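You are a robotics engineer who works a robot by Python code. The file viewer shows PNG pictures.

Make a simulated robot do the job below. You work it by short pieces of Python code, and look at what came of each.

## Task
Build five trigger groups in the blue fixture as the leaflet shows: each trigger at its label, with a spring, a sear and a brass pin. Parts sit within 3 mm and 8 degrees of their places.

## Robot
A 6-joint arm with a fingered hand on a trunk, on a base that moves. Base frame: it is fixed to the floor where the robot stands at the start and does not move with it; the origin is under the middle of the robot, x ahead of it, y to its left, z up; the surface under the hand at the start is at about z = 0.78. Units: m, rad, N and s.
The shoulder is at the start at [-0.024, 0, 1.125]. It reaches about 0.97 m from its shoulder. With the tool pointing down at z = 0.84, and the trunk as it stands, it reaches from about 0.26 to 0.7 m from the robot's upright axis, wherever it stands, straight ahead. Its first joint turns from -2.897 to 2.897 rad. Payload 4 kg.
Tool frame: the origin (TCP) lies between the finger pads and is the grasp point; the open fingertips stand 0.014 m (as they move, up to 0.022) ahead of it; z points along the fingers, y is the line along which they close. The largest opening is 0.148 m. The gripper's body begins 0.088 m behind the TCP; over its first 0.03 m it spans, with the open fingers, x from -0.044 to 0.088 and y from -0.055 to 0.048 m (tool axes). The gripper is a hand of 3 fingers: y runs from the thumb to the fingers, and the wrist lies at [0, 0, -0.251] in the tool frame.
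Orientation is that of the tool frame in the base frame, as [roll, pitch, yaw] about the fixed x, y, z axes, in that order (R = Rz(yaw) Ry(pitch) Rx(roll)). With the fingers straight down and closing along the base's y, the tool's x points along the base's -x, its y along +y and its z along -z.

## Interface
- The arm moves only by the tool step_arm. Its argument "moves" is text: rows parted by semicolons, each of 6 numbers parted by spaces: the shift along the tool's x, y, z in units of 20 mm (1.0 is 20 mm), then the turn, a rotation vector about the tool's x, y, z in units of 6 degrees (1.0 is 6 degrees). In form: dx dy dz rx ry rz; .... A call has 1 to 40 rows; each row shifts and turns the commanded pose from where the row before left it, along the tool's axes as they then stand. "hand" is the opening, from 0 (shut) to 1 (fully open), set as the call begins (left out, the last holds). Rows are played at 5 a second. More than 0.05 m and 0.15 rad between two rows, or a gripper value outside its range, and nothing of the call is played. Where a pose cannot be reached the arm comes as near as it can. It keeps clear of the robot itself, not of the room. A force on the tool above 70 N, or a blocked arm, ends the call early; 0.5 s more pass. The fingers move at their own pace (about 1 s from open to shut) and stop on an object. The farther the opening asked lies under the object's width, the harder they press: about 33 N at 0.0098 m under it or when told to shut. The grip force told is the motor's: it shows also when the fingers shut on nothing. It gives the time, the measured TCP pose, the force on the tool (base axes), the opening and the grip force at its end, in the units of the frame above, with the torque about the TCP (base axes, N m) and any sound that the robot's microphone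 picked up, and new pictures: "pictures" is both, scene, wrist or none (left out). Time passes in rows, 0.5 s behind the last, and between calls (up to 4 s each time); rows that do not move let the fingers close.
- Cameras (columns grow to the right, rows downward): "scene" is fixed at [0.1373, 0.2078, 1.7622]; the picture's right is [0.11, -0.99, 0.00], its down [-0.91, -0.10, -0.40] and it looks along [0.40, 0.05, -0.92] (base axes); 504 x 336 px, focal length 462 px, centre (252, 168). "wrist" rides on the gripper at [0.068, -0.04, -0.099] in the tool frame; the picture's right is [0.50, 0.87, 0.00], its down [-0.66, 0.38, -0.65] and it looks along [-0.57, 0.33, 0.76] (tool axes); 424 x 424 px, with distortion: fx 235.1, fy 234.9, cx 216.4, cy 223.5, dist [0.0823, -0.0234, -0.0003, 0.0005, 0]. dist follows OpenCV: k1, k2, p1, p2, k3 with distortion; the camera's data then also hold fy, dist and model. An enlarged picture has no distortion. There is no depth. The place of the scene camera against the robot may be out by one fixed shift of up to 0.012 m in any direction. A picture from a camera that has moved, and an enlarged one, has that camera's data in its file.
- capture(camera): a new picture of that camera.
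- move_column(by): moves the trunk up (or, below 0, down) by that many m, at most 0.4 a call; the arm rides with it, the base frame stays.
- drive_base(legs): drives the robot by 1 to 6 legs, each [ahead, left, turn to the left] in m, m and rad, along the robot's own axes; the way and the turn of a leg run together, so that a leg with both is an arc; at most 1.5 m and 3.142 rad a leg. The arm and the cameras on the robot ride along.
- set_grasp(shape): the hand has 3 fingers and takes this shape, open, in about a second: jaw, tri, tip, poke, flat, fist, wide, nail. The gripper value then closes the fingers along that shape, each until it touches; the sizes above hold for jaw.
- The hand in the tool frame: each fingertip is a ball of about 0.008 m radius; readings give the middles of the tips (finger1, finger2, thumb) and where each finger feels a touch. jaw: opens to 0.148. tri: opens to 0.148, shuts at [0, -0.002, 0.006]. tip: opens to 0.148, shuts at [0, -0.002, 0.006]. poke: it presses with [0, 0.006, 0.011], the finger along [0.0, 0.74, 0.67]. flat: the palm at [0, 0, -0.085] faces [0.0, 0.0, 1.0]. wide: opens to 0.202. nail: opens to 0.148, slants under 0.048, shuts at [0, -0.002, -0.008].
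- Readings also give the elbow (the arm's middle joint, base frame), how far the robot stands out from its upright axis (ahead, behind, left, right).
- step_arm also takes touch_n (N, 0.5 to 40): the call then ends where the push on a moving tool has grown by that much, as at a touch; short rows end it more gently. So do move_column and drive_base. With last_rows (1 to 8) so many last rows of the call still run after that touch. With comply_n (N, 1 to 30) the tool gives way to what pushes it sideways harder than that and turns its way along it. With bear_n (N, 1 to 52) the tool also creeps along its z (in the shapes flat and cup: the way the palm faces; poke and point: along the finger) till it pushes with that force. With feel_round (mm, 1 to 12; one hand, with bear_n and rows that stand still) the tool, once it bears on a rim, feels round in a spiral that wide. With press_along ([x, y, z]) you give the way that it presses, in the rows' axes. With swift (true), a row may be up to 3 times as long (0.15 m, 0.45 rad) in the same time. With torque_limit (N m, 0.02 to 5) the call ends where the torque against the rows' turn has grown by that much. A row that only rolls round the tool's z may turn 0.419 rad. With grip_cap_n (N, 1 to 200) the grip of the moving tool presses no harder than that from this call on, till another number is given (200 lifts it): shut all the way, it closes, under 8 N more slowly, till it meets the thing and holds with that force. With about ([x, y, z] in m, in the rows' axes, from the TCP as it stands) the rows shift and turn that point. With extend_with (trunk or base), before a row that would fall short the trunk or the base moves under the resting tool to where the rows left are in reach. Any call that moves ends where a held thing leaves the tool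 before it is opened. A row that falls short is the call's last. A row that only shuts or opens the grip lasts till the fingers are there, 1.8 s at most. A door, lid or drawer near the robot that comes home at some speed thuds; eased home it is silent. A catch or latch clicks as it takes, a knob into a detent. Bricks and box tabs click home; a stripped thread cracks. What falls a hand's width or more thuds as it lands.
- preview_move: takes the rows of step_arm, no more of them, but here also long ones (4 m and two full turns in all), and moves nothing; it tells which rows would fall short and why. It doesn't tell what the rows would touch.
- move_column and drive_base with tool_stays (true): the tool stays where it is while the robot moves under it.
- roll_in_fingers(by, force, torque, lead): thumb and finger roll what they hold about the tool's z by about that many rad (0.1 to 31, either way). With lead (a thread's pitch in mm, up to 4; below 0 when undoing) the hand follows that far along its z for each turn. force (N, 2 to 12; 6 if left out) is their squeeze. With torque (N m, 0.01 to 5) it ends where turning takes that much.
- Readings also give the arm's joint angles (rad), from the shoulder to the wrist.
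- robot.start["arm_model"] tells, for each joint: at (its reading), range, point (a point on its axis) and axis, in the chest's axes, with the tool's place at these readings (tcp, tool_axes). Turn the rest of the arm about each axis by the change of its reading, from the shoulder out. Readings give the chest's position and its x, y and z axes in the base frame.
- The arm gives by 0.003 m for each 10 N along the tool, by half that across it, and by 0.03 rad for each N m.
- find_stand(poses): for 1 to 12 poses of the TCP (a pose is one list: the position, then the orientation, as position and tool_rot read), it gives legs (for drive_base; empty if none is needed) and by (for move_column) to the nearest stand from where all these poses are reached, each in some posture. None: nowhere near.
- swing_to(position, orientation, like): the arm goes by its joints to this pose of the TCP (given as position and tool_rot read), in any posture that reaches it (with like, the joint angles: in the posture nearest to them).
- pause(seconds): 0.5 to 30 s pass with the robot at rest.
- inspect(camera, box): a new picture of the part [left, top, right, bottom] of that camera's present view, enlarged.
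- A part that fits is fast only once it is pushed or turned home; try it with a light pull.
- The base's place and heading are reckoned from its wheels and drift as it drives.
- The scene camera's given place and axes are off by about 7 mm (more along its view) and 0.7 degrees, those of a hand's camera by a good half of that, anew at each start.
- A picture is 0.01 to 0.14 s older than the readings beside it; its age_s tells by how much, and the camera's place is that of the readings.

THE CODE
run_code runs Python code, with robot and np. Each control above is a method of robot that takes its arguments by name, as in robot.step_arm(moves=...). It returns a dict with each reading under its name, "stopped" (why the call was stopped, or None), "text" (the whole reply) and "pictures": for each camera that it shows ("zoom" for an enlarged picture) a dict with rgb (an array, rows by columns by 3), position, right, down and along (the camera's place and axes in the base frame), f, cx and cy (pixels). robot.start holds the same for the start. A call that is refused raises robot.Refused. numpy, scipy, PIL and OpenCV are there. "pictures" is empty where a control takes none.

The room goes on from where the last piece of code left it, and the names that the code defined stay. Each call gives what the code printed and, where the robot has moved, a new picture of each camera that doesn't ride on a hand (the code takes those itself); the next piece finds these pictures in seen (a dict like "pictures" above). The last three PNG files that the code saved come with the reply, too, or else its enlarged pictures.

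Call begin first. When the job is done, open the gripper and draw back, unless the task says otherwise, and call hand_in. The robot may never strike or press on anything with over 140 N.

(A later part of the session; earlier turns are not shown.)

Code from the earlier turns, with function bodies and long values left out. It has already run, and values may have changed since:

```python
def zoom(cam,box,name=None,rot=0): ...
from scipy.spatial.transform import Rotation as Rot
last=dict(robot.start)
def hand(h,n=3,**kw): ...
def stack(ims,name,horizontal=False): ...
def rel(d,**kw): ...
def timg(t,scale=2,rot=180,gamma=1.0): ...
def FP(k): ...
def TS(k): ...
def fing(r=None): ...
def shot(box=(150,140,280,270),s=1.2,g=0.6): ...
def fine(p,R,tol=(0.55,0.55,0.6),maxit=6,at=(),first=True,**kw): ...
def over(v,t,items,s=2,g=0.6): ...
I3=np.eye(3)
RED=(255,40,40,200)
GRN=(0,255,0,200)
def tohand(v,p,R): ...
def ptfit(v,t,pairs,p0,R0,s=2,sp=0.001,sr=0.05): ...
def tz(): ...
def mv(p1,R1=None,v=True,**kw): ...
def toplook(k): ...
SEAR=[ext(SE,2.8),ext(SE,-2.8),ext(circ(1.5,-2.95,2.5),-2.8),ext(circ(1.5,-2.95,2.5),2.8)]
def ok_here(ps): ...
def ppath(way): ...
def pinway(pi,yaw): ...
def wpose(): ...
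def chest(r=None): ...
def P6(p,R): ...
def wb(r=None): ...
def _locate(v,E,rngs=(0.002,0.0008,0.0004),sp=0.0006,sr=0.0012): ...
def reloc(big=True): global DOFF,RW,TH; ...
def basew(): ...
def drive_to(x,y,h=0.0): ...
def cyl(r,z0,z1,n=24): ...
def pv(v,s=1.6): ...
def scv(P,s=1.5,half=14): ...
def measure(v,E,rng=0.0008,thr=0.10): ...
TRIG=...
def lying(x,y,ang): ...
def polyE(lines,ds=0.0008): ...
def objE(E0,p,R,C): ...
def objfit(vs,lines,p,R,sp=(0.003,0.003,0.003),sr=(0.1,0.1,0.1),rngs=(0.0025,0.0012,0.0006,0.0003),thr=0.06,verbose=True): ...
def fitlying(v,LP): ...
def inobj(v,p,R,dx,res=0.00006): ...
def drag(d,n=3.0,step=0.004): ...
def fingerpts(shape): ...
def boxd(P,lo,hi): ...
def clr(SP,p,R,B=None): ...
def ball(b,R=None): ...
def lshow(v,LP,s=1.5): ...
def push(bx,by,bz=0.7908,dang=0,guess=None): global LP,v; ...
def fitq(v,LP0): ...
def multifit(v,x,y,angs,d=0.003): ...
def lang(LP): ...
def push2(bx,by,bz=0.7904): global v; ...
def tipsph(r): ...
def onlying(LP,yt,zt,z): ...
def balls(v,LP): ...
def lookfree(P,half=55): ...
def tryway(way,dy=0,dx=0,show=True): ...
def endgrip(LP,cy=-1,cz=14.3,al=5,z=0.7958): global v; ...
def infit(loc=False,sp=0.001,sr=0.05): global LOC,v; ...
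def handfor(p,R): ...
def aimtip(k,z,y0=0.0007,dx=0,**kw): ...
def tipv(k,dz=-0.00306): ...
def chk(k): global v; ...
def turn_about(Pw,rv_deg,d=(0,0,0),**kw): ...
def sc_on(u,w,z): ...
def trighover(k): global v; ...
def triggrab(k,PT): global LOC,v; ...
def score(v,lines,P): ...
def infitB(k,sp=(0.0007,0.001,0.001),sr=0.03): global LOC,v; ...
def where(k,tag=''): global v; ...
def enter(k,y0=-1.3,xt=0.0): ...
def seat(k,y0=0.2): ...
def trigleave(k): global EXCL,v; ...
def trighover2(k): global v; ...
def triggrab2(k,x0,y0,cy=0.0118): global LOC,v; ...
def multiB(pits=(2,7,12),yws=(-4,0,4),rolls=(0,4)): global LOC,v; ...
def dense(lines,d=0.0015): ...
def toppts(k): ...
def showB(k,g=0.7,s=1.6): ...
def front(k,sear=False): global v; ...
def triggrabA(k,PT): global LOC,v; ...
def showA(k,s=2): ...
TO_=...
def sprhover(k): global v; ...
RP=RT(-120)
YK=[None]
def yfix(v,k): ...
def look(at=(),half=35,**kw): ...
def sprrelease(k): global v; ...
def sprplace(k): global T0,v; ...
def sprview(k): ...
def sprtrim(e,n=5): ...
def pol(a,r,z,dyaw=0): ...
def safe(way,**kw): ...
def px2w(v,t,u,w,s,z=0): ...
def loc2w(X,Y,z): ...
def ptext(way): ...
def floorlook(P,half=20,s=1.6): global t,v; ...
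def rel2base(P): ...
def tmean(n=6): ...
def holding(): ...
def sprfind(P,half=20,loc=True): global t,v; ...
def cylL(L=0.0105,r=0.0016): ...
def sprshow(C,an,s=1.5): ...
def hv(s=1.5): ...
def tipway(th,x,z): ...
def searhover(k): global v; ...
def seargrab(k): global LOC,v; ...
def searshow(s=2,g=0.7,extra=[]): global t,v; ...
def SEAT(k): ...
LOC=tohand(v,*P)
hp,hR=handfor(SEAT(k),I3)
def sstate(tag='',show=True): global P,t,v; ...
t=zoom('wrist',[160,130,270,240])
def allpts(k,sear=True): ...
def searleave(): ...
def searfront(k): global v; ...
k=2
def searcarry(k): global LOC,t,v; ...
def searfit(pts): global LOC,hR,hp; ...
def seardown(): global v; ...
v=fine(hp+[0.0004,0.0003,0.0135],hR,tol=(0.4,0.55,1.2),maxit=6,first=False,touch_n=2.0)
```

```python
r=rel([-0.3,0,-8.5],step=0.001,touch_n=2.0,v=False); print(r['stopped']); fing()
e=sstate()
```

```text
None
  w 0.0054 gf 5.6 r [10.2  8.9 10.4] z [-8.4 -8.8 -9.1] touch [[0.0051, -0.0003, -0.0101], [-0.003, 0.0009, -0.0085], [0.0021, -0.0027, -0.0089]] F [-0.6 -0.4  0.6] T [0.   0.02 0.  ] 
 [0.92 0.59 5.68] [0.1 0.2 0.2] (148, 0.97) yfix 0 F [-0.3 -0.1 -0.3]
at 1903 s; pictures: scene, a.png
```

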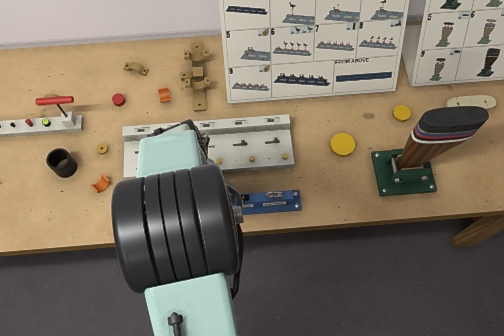

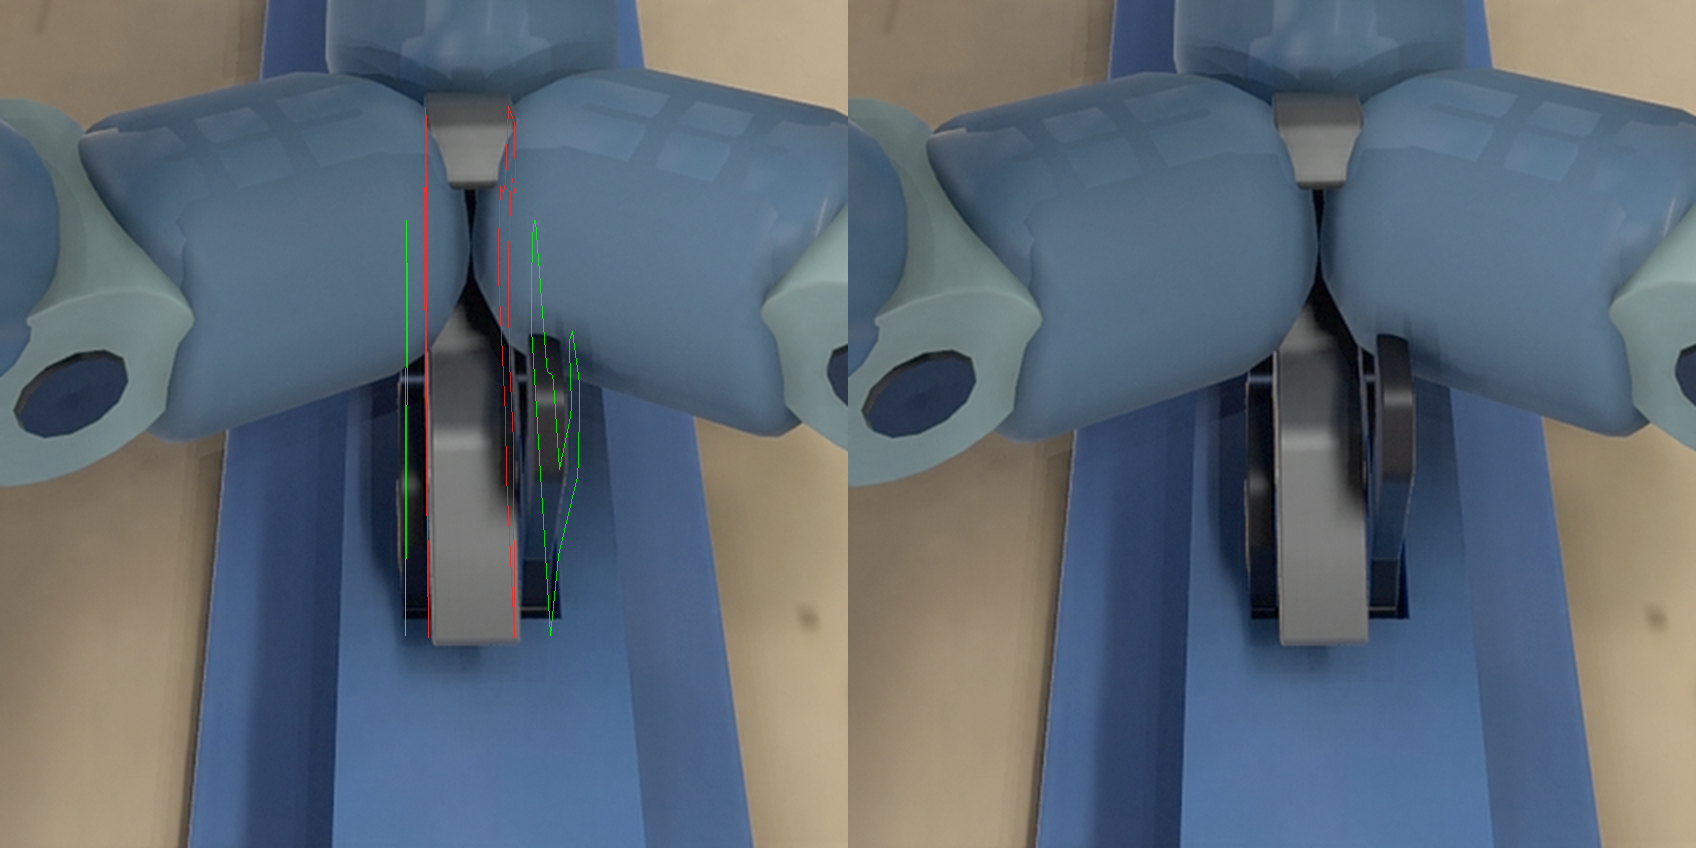

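```python
r=rel([-0.6,0,-4],step=0.0007,touch_n=2.0,v=False); print(r['stopped']); fing()
e=sstate()
```

```text
t 1905.2 pW [515.9 249.5 843.1] F [ 0.4  0.8 -0.3] gf 5.7 stopped in row 6: the force on the tool changed by as much a
stopped in row 6: the force on the tool changed by as much as was asked; the commanded pose now lies on the row's line, as far along as the tool got
  w 0.0059 gf 5.7 r [10.2  8.9 10.4] z [-8.4 -8.8 -9.1] touch [[0.0049, 0.0, -0.0102], [-0.003, -0.0006, -0.0094], [0.0022, -0.0042, -0.0091]] F [ 0.4  0.8 -0.3] T [-0.01  0.    0.  ] stopped in row 6: the force on the tool changed by as much as was asked; the commanded pose now lies on the row's line, as far along as the tool got
 [0.25 1.14 3.08] [0.1 0.2 0.2] (156, 0.91) yfix 0 F [ 0.5 -0.1 -0.4]
at 1906 s; pictures: scene, a.png
```

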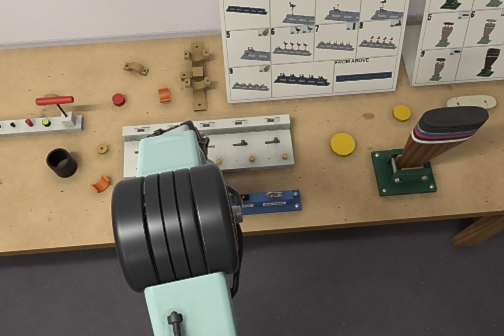

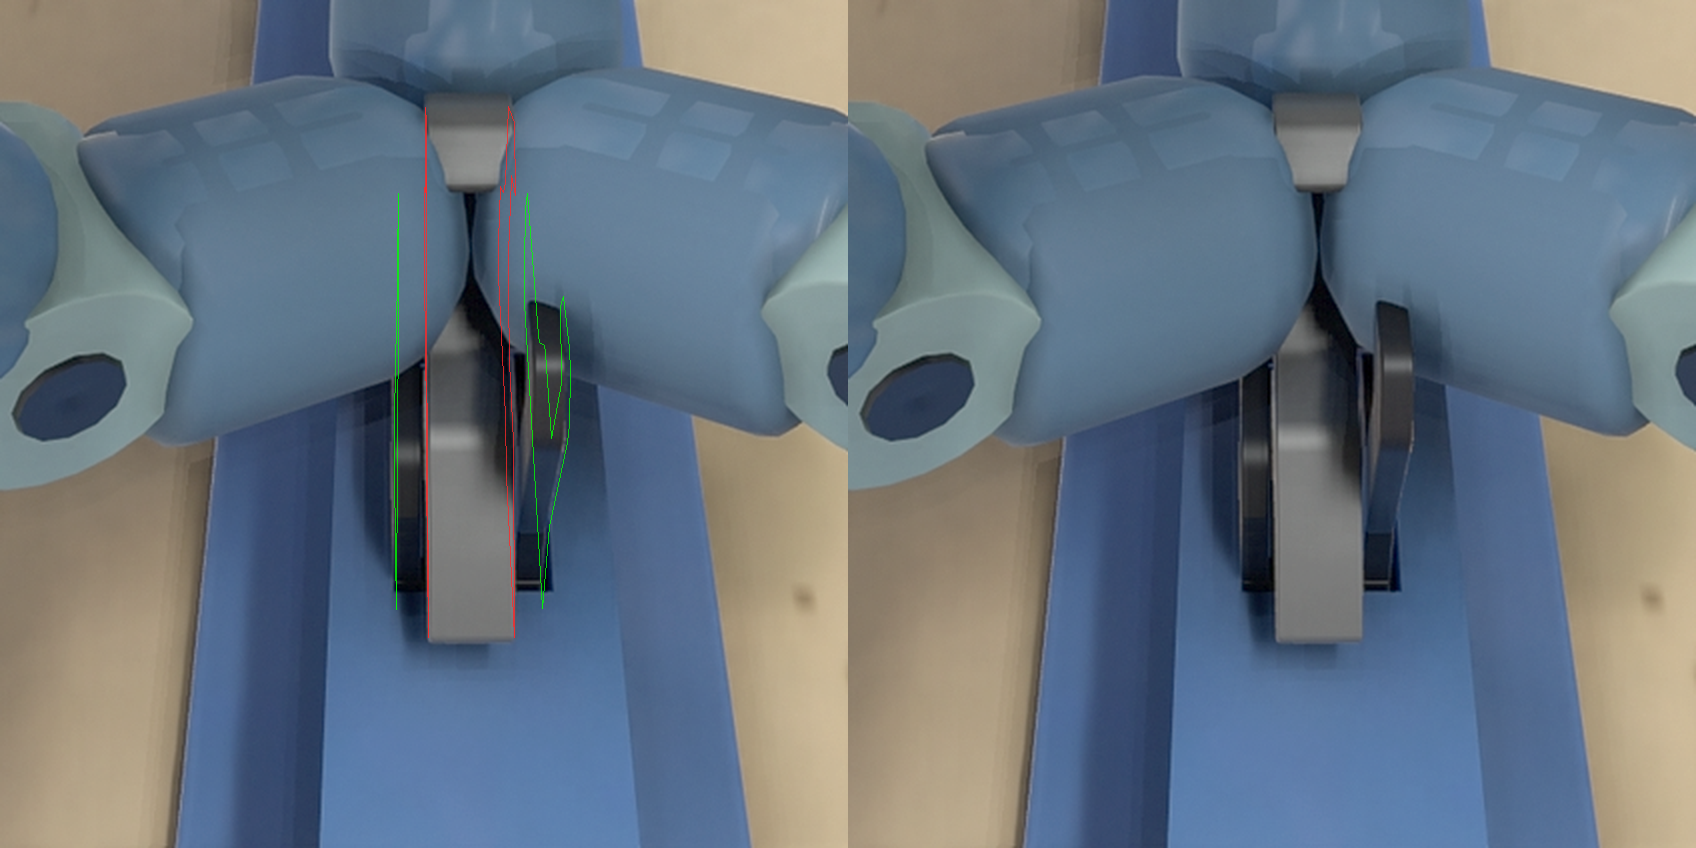

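```python
def searrelease():
    global v,t
    hand(0.09,n=4); fing()
    v=look(verbose=False); t=zoom('wrist',[160,130,270,240]); v['tiles'].append(t)
    ims=[over(v,t,[(SEAR[:2],SEAT(k),I3,RED),([TRIG[0],TRIG[2]],FP(k)+TO_[k],I3,GRN)],s=2,g=0.7),timg(t,2,gamma=0.7)]
    stack(ims,'a.png',True)
searrelease()
```

```text
w 0.0132 gf 0.1 r [13.8 15.6 14.6] z [-8.5 -7.8 -8.7] touch None F [ 0.  -0.  -0.2] T [0.01 0.05 0.01]
at 1908 s; pictures: scene, a.png
```

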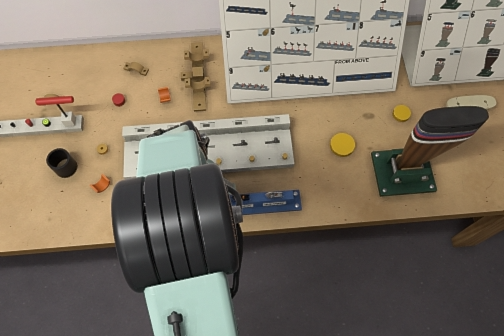

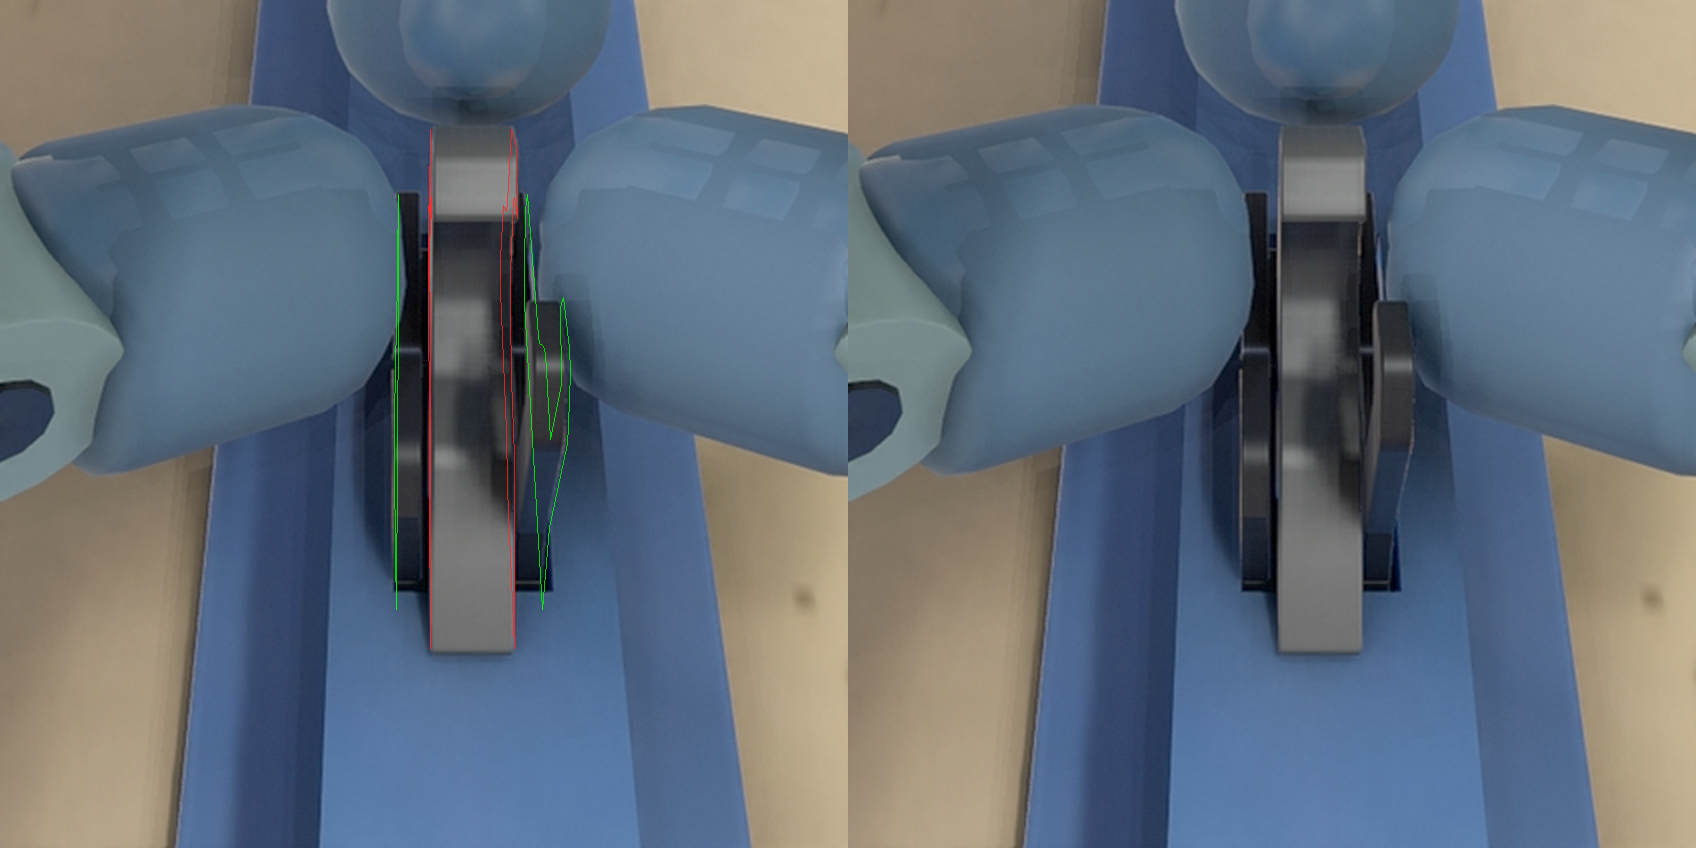

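```python
searleave()
ims=searfront(2); stack(ims,'a.png',True)
```

```text
w 0.019 gf 0.1 r [17.2 17.9 16.9] z [-8.9 -7.5 -8.3] touch None F [-0.5  0.6  0.6] T [0.01 0.01 0.02] 
2 (526, 0.9) trig [0.2  0.51 0.57] [-0.4 -0.1 -0.3] sear rel trig [-0.22  6.83  8.64] [-2.6  0.3 -0.2]
at 1916 s; pictures: scene, a.png
```

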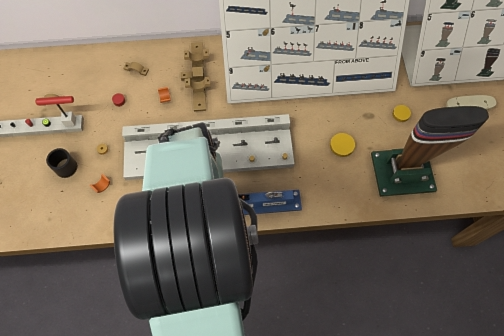

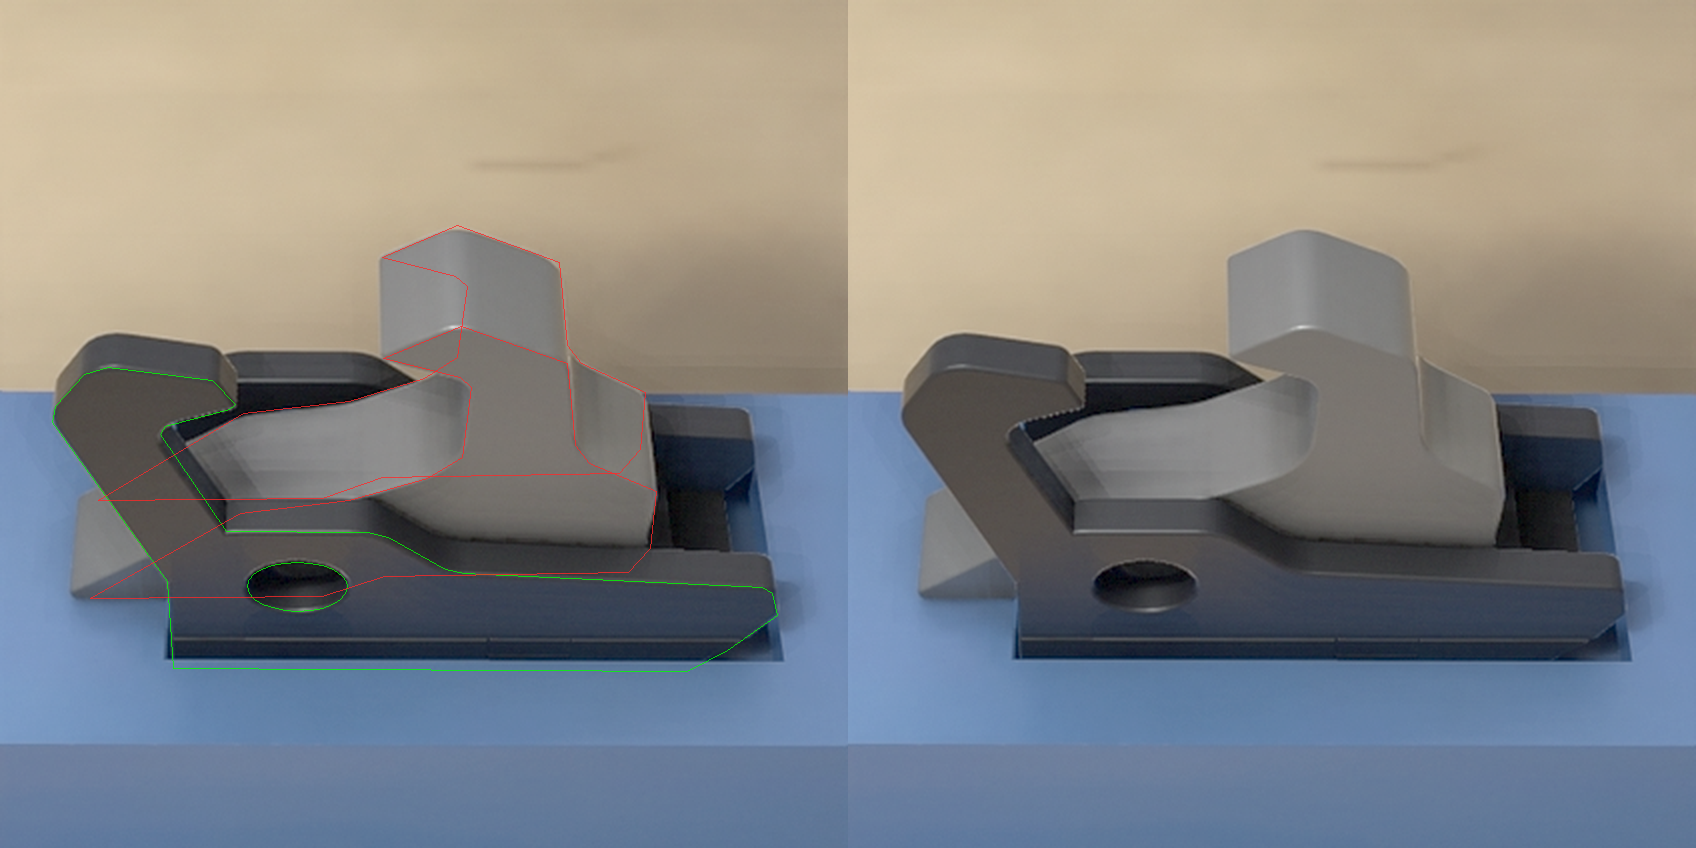

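```python
k=3
p=wpose()[0]; mv([p[0],p[1],0.895],wpose()[1],v=False)
mv([0.56,TS(k)[1],0.895],RP,v=False)
im=searhover(k); im.save('a.png'); fing(); print(last['joints'] if 'joints' in last else list(last.keys()))
```

```text
look: TCP [657.24 164.16 823.85] corr [ 0.3  0.3 -0.1 -0.1 -0.3  0.3] edges (196, 0.94)
  w 0.0125 gf 0.1 r [13.7 13.5 14.5] z [-8.6 -9.7 -8.3] touch None F [-0.1  0.  -0.2] T [0.01 0.02 0.  ] 
['stopped', 'text', 'clock', 'position', 'tool_rot', 'force', 'mean force', 'torque', 'width', 'gripper_force', 'shape', 'fingertips', 'joint angles', 'elbow', 'trunk travel left (down, up)', 'robot x, y, heading', 'stands out', 'chest position', 'chest axes', 'pictures']
at 1925 s; pictures: scene, a.png
```

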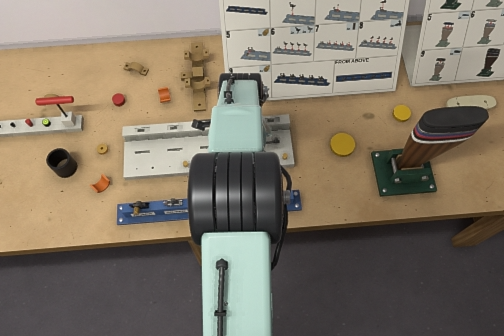

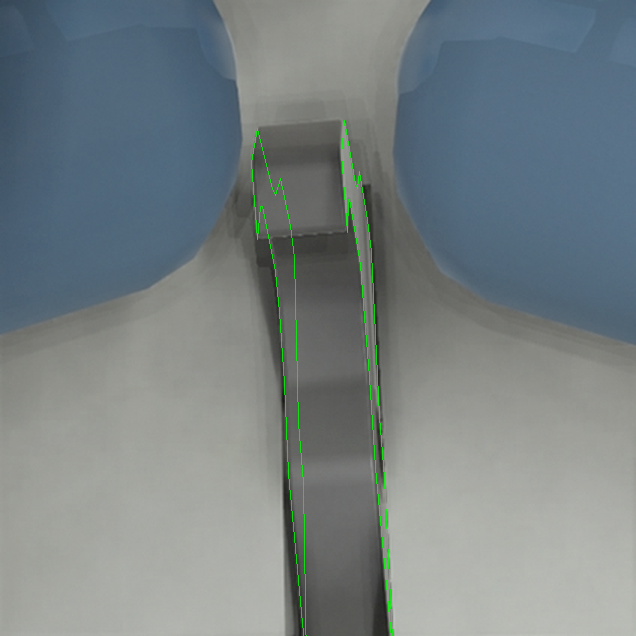

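```python
seargrab(k)
stack([shot()],'a.png'); print(last['joint angles'])
```

```text
err [ 1.4  -0.88  1.31] [ 0.3 -3.1  1.4] 190 F [-0.   0.   0.3]
  err [ 0.44 -0.8   1.38] [ 0.  -2.8  1.3] 189 F [-0.  -0.3 -0.3]
  err [-0.56 -0.72  0.42] [ 0.3 -3.4  1.4] 191 F [-0.2 -0.1 -0.3]
  err [-0.2  -0.47  0.9 ] [ 0.1 -3.4  1.4] 179 F [ 0.  -0.5  0.1]
  err [ 0.53  0.29 -0.45] [ 0.4 -3.8  1.4] 173 F [-1.  -0.3  0.4]
TCP-sear [ 0.13 -8.21  5.55]
  w 0.0046 gf 8.2 r [ 9.3 10.6 10.4] z [-8.7 -9.5 -9. ] touch [[0.0036, 0.0011, -0.0105], [-0.0043, 0.0013, -0.0059], [0.0013, -0.0037, -0.0066]] F [-1.  -0.5 -0.1] T [-0.01  0.01  0.04] 
  w 0.0051 gf 5.2 r [10.1 10.2 10.4] z [-8.1 -9.1 -9. ] touch [[0.0037, 0.0012, -0.0085], [-0.0034, 0.0007, -0.0066], [0.001, -0.0045, -0.0074]] F [ 0.2  0.6 -0.1] T [ 0.02  0.02 -0.01] 
  w 0.0051 gf 5.5 r [10.1 10.2 10.4] z [-8.1 -9.1 -9. ] touch [[0.0048, 0.0007, -0.009], [-0.0039, 0.0008, -0.0069], [0.001, -0.004, -0.0079]] F [ 0.2 -1.   0.1] T [0.01 0.03 0.02] 
[0.075, 0.85, 0.0, 1.325, 0.033, 0.691, 0.422]
at 1938 s; pictures: scene, a.png
```

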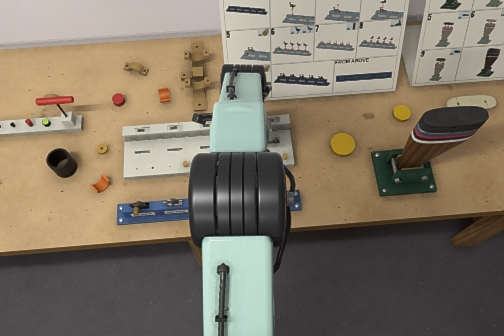

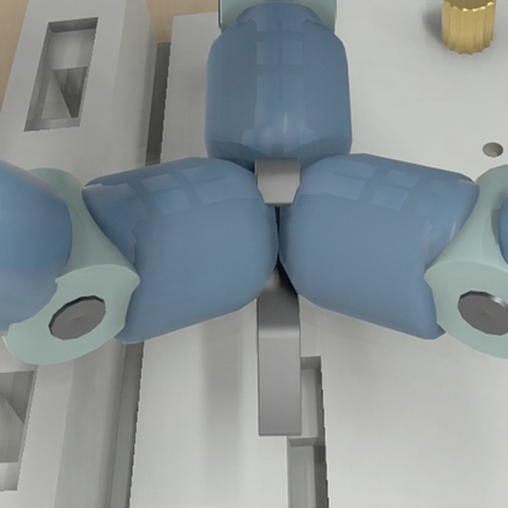

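```python
searcarry(k)
```

```text
w 0.0051 gf 5.8 r [10.1 10.2 10.4] z [-8.1 -9.1 -9. ] touch [[0.0042, 0.0006, -0.0076], [-0.004, 0.0011, -0.0083], [0.0006, -0.0042, -0.0081]] F [-0.   0.3 -0.6] T [-0.01 -0.01  0.02] 
touch rel TCP [2.5 2.9 8.3]
touch rel TCP [-1.2 -4.3  7.7]
touch rel TCP [-2.9  1.9  7.3]
tip [8.  6.1 8.1]
tip [ -0.8 -10.2   9. ]
tip [-9.1  5.   9. ]
at 1943 s; pictures: scene, a.png
```

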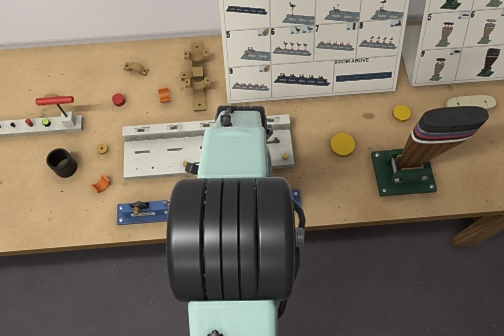

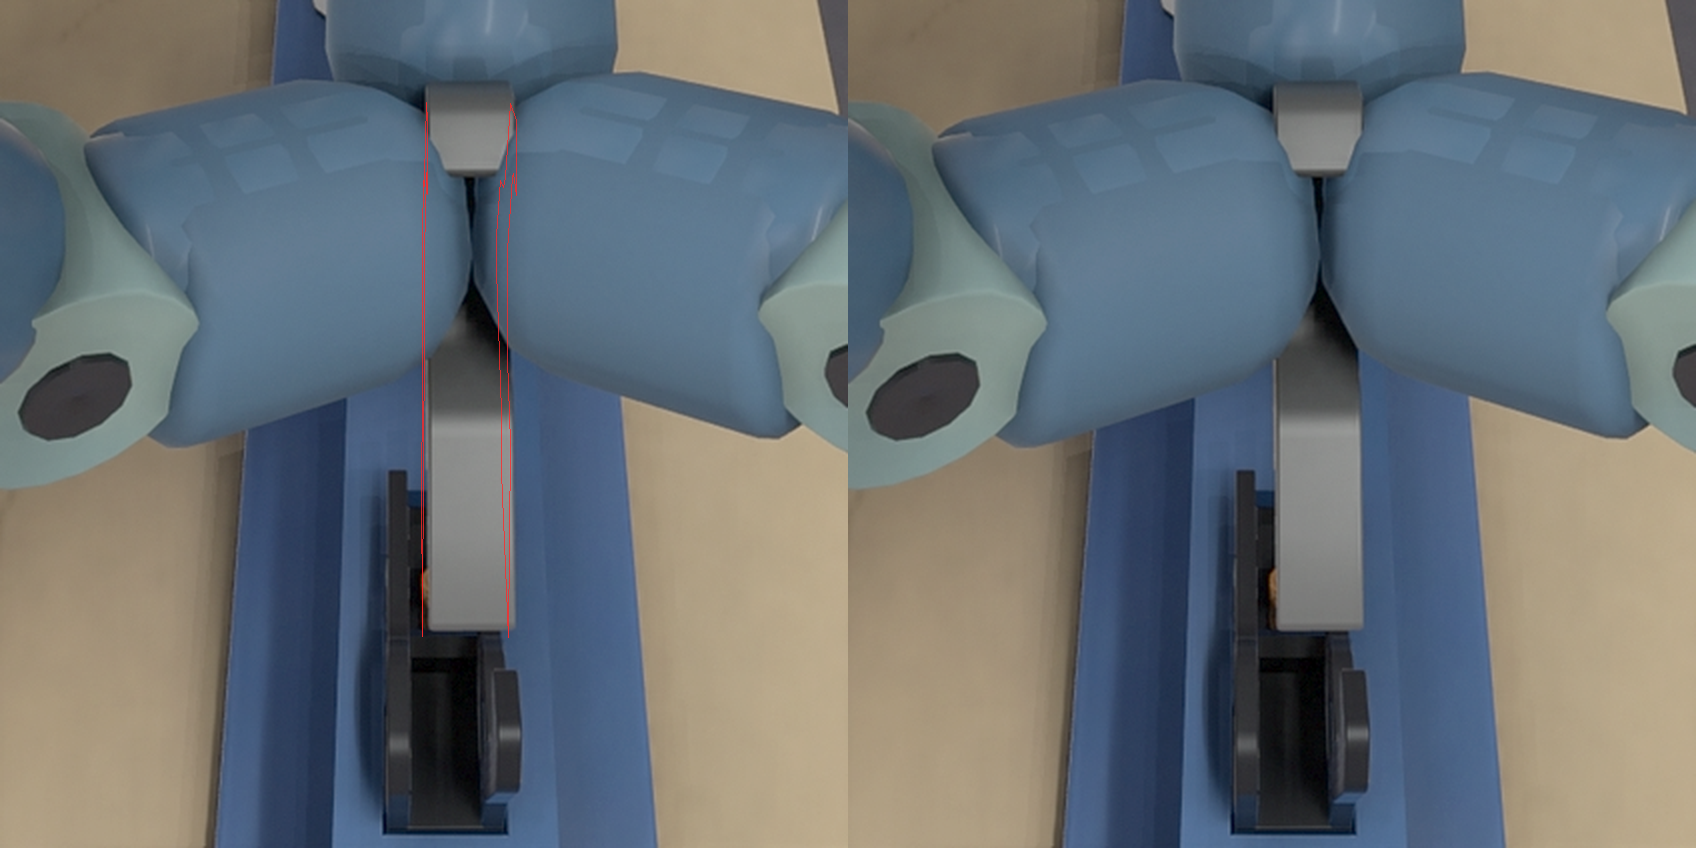

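```python
def searfit(pts,p0=(-0.3,9.5,-5.3)):
    global LOC,hp,hR
    mod=[(2.8,-11,16.1),(-2.8,-11,16.1),(0,-2.4,16.4),(2.8,5.6,1.5),(-2.8,5.6,1.5),(2.8,14.5,-7.5),(-2.8,14.5,-7.5)]
    P=ptfit(v,t,list(zip(mod,pts)),v['pt']+np.array(p0)/1000,Rot.from_rotvec([0.08,0,0]).as_matrix(),sp=0.0002)
    LOC=tohand(v,*P); print(np.round((P[0]-v['pt'])*1000,2), np.round(np.degrees(Rot.from_matrix(P[1]).as_rotvec()),1))
    hp,hR=handfor(SEAT(k),I3)
def seardown():
    global v
    YK[0]=k
    mv(hp+[0.0007,0,0.045],hR,v=False,astep=0.03)
    v=fine(hp+[0.0008,0.0002,0.028],hR,tol=(0.45,0.55,1.5),maxit=6)
    e=sstate(show=False)
    if abs(e[0]-0.7)>0.6: print('x not ok'); sstate(); return
    r=mv(hp+[0.0007,0.0002,0.014],hR,step=0.002,touch_n=2.0,v=False); print(r['stopped'])
    if not r['stopped']: v=fine(hp+[0.0004,0.0003,0.0135],hR,tol=(0.4,0.55,1.2),maxit=6,first=False,touch_n=2.0)
    e=sstate(); YK[0]=None
searfit([(427,83),(513,83),(470,176),(429,436),(512,436),(428,629),(515,629)],p0=(-0.3,9.3,-4.5))
seardown()
```

```text
shift [-0.23  0.58  0.51] turn deg [ 1.9  1.1 -0.1] res 4.7
[-0.53  9.88 -3.99] [ 6.5  1.1 -0.2]
  err [-0.18  0.31  0.29] [ 0.1 -3.3  6.5] 130 F [ 0.2  0.3 -0.3]
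 [ 0.61  0.54 28.34] [ 0.  -0.2  0.4] (131, 0.96) yfix -0.05 F [ 0.2 -0.3 -0.4]
None
  err [-0.58  0.36  0.35] [ 0.1 -3.3 -2.4] 134 F [ 0.  -0.3 -0.1]
  err [ 0.36 -0.74  0.3 ] [ 0.  -3.6 -2.6] 132 F [-0.1 -0.2 -0.5]
  err [0.47 0.31 0.34] [ 0.1 -3.1 -2.5] 133 F [ 0.3  0.1 -0.4]
  err [-0.15 -0.18  0.2 ] [ 0.2 -3.4 -2.5] 136 F [-0.1 -0.1 -0.5]
 [ 0.29  0.13 13.74] [ 0.  -0.2 -0.1] (135, 0.99) yfix -0.05 F [0.  0.2 0.1]
at 1952 s; pictures: scene, a.png
```

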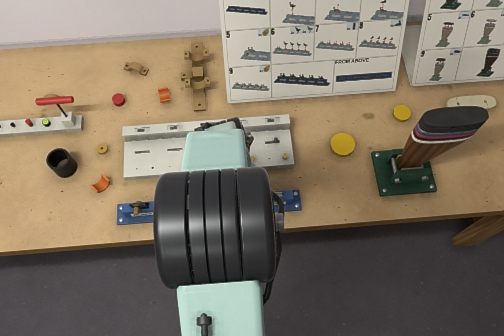

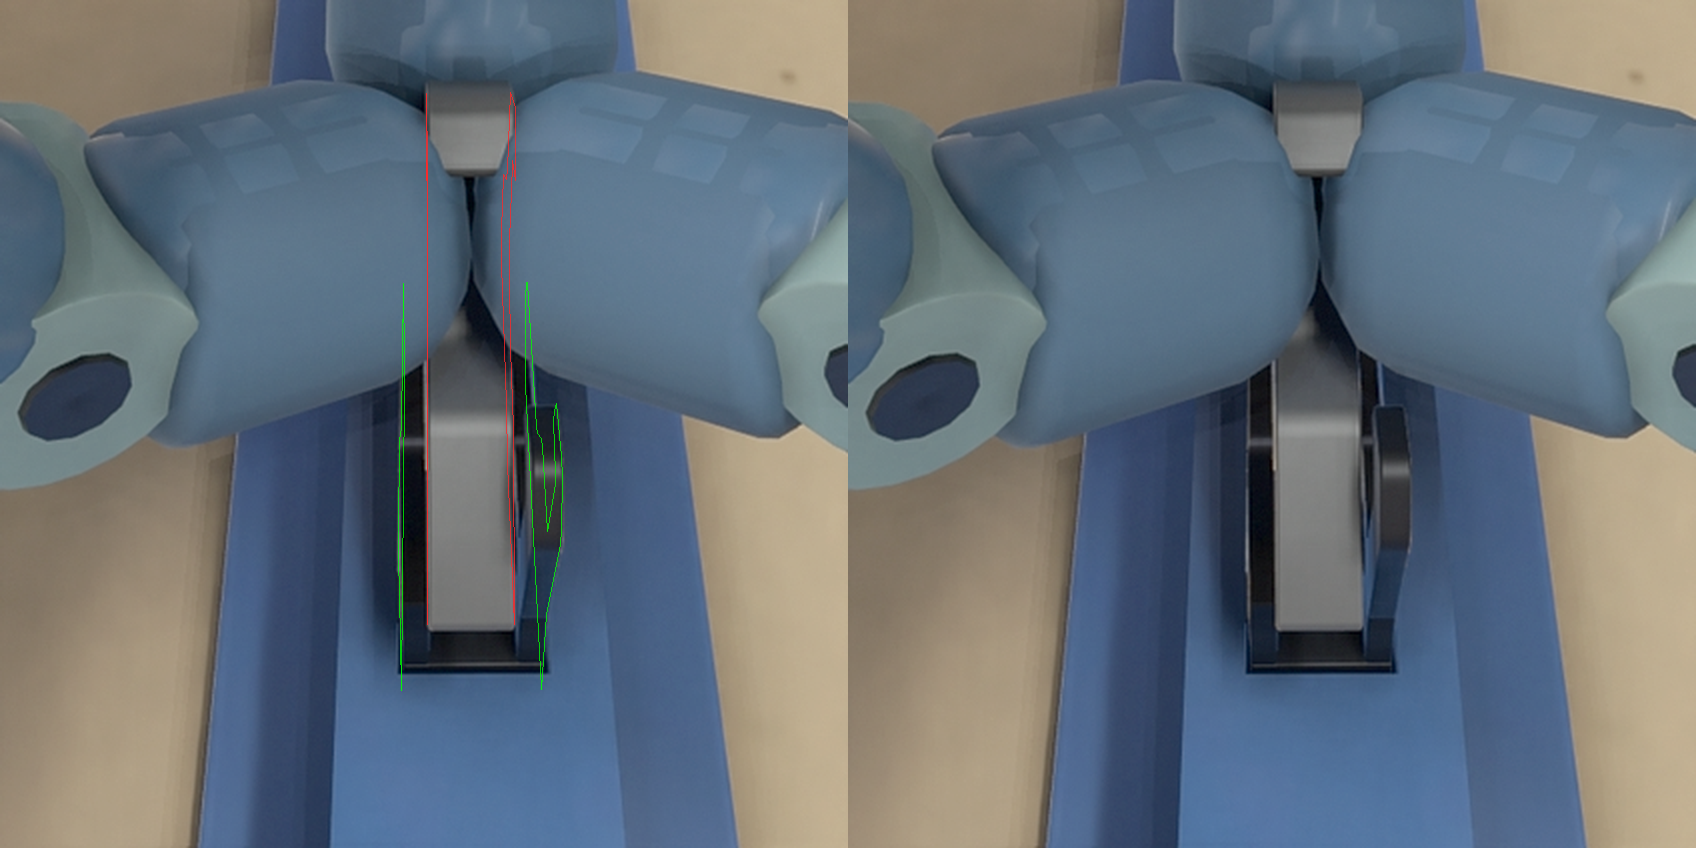

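```python
r=rel([0,0,-8.0],step=0.001,touch_n=2.0,v=False); print(r['stopped']); fing()
e=sstate(show=False)
if not r['stopped'] and abs(e[0])<1.1:
    r=rel([0.15-e[0]*0.8,0.3-e[1]*0.8,-e[2]+2],step=0.0007,touch_n=2.0,v=False); print(r['stopped']); fing()
e=sstate()
```

```text
t 1953.8 pW [516.7 176.  848.1] F [-0.1  0.3  0.4] gf 5.7 stopped in row 7: the force on the tool changed by as much a
stopped in row 7: the force on the tool changed by as much as was asked; the commanded pose now lies on the row's line, as far along as the tool got
  w 0.0054 gf 5.7 r [ 9.2 10.2 10.4] z [-8.8 -9.1 -9. ] touch [[0.0042, 0.0015, -0.0075], [-0.0045, 0.0005, -0.0083], [0.0014, -0.0035, -0.0067]] F [-0.1  0.3  0.4] T [-0.   -0.01  0.01] stopped in row 7: the force on the tool changed by as much as was asked; the commanded pose now lies on the row's line, as far along as the tool got
 [ 0.51 -0.01  9.77] [ 0.  -0.2 -0.1] (144, 0.95) yfix 0 F [-0.1 -0.   0.5]
 [ 0.5  -0.01  9.78] [ 0.  -0.2 -0.1] (145, 0.94) yfix 0 F [-0.3  0.2  0.4]
at 1955 s; pictures: scene, a.png
```

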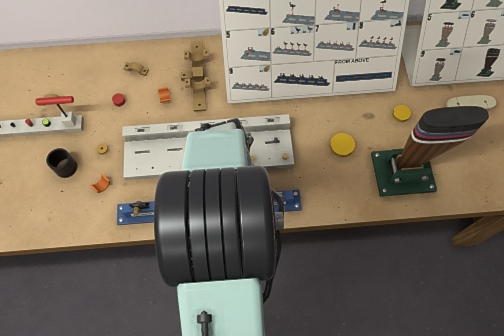

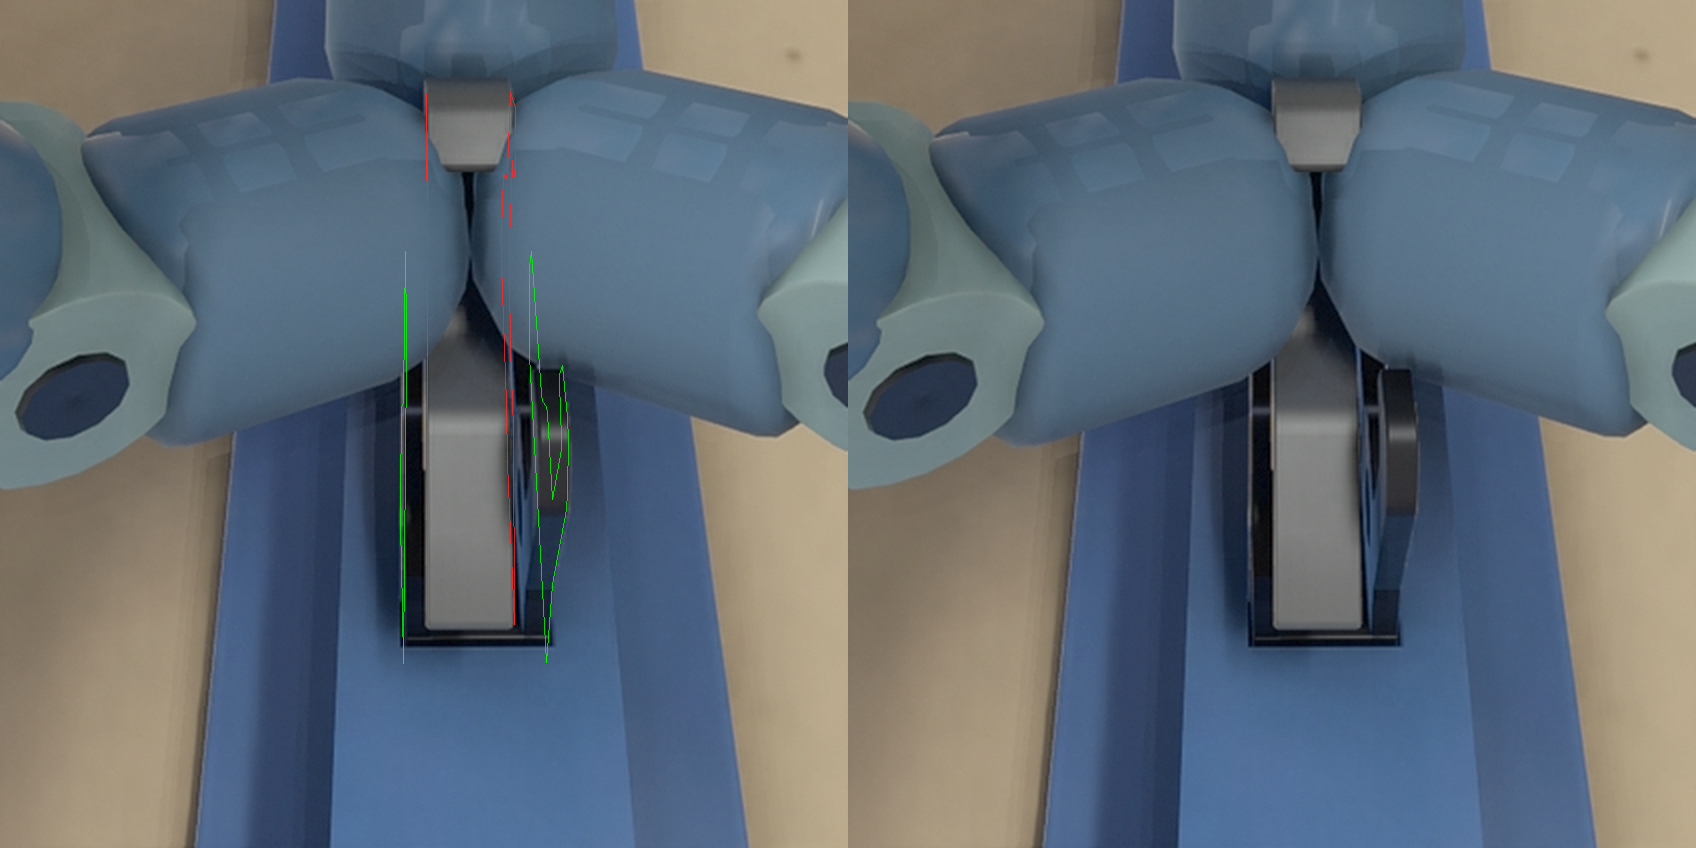

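```python
r=rel([-0.6,0,0],step=0.0007,v=False); e=sstate(show=False)
r=rel([0,0,-4],step=0.0007,touch_n=2.0,v=False); print(r['stopped']); fing()
e=sstate()
```

```text
[ 0.49 -0.01  9.78] [ 0.  -0.2 -0.1] (144, 0.96) yfix 0 F [0.1 0.1 0.2]
None
  w 0.0054 gf 5.6 r [10.4 10.2  8.8] z [-9.2 -9.1 -9.7] touch [[0.0042, 0.0016, -0.0083], [-0.0045, 0.0021, -0.0065], [0.0004, -0.0037, -0.0088]] F [-0.1 -0.1  0.1] T [-0.01 -0.01 -0.01] 
 [0.31 0.03 4.71] [ 0.  -0.2 -0.1] (124, 1.0) yfix 0 F [ 0.2 -0.3  0.1]
at 1958 s; pictures: scene, a.png
```

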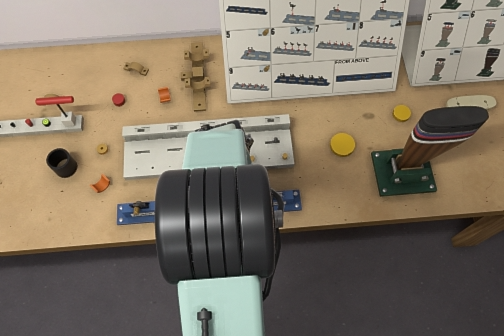

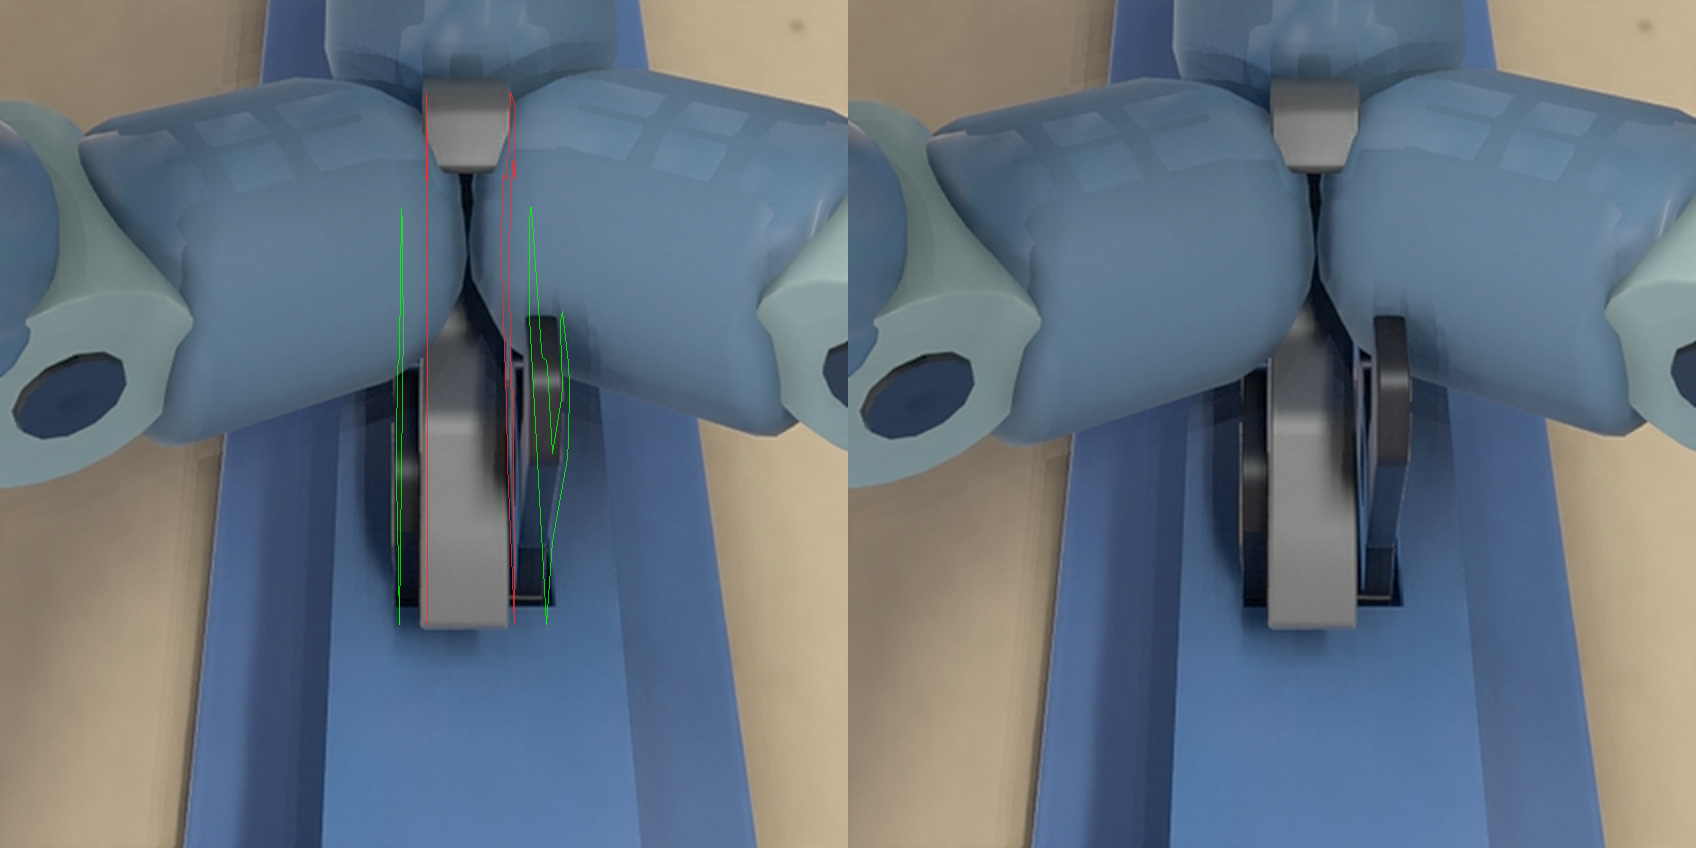

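```python
r=rel([-0.3,0.3,-2.5],step=0.0006,touch_n=2.0,v=False); print(r['stopped']); fing()
e=sstate()
```

```text
None
  w 0.0054 gf 5.5 r [10.4 10.2  8.8] z [-9.2 -9.1 -9.7] touch [[0.0032, 0.0012, -0.0076], [-0.004, 0.0014, -0.0075], [0.0019, -0.0039, -0.0076]] F [-0.   0.3  0.6] T [ 0.01 -0.02 -0.02] 
 [0.44 1.   2.68] [ 0.  -0.2 -0.1] (125, 0.98) yfix 0 F [-0.9 -0.2 -0.4]
at 1959 s; pictures: scene, a.png
```

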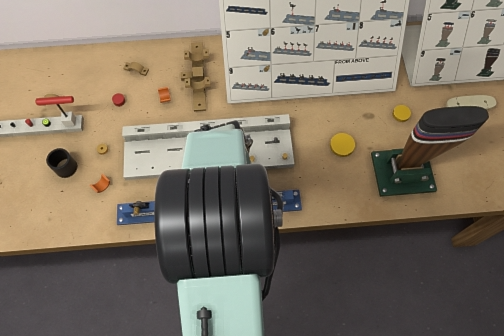

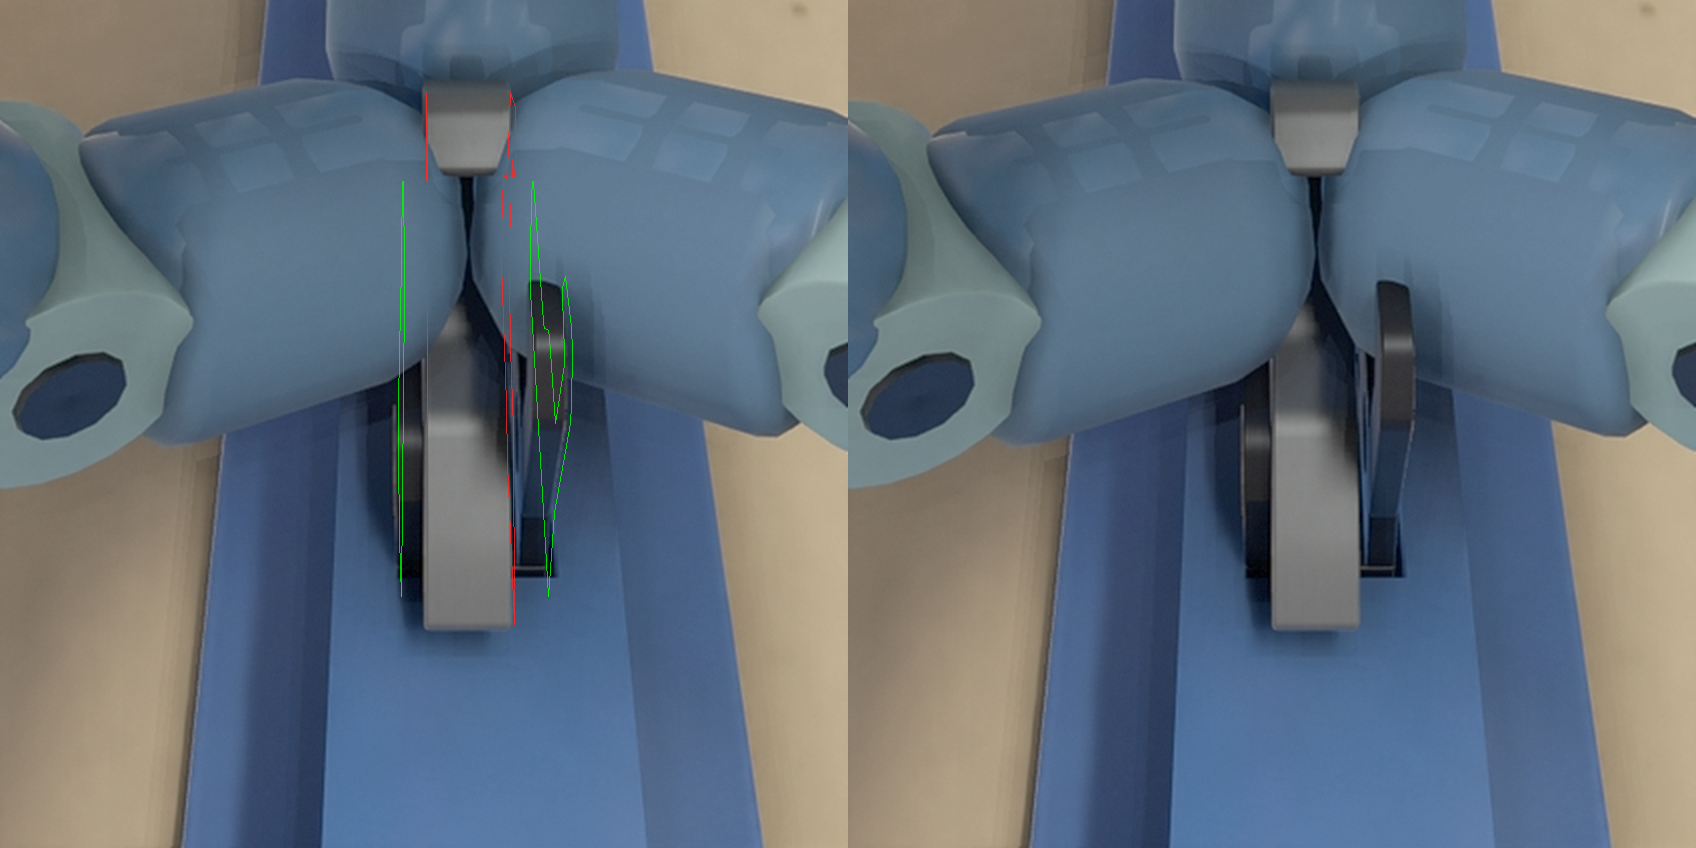

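```python
searrelease()
```

```text
w 0.013 gf 0.0 r [14.2 14.9 14.1] z [-8.  -7.7 -8.1] touch None F [-0.1 -0.1 -0. ] T [-0.02  0.04  0.03]
at 1962 s; pictures: scene, a.png
```

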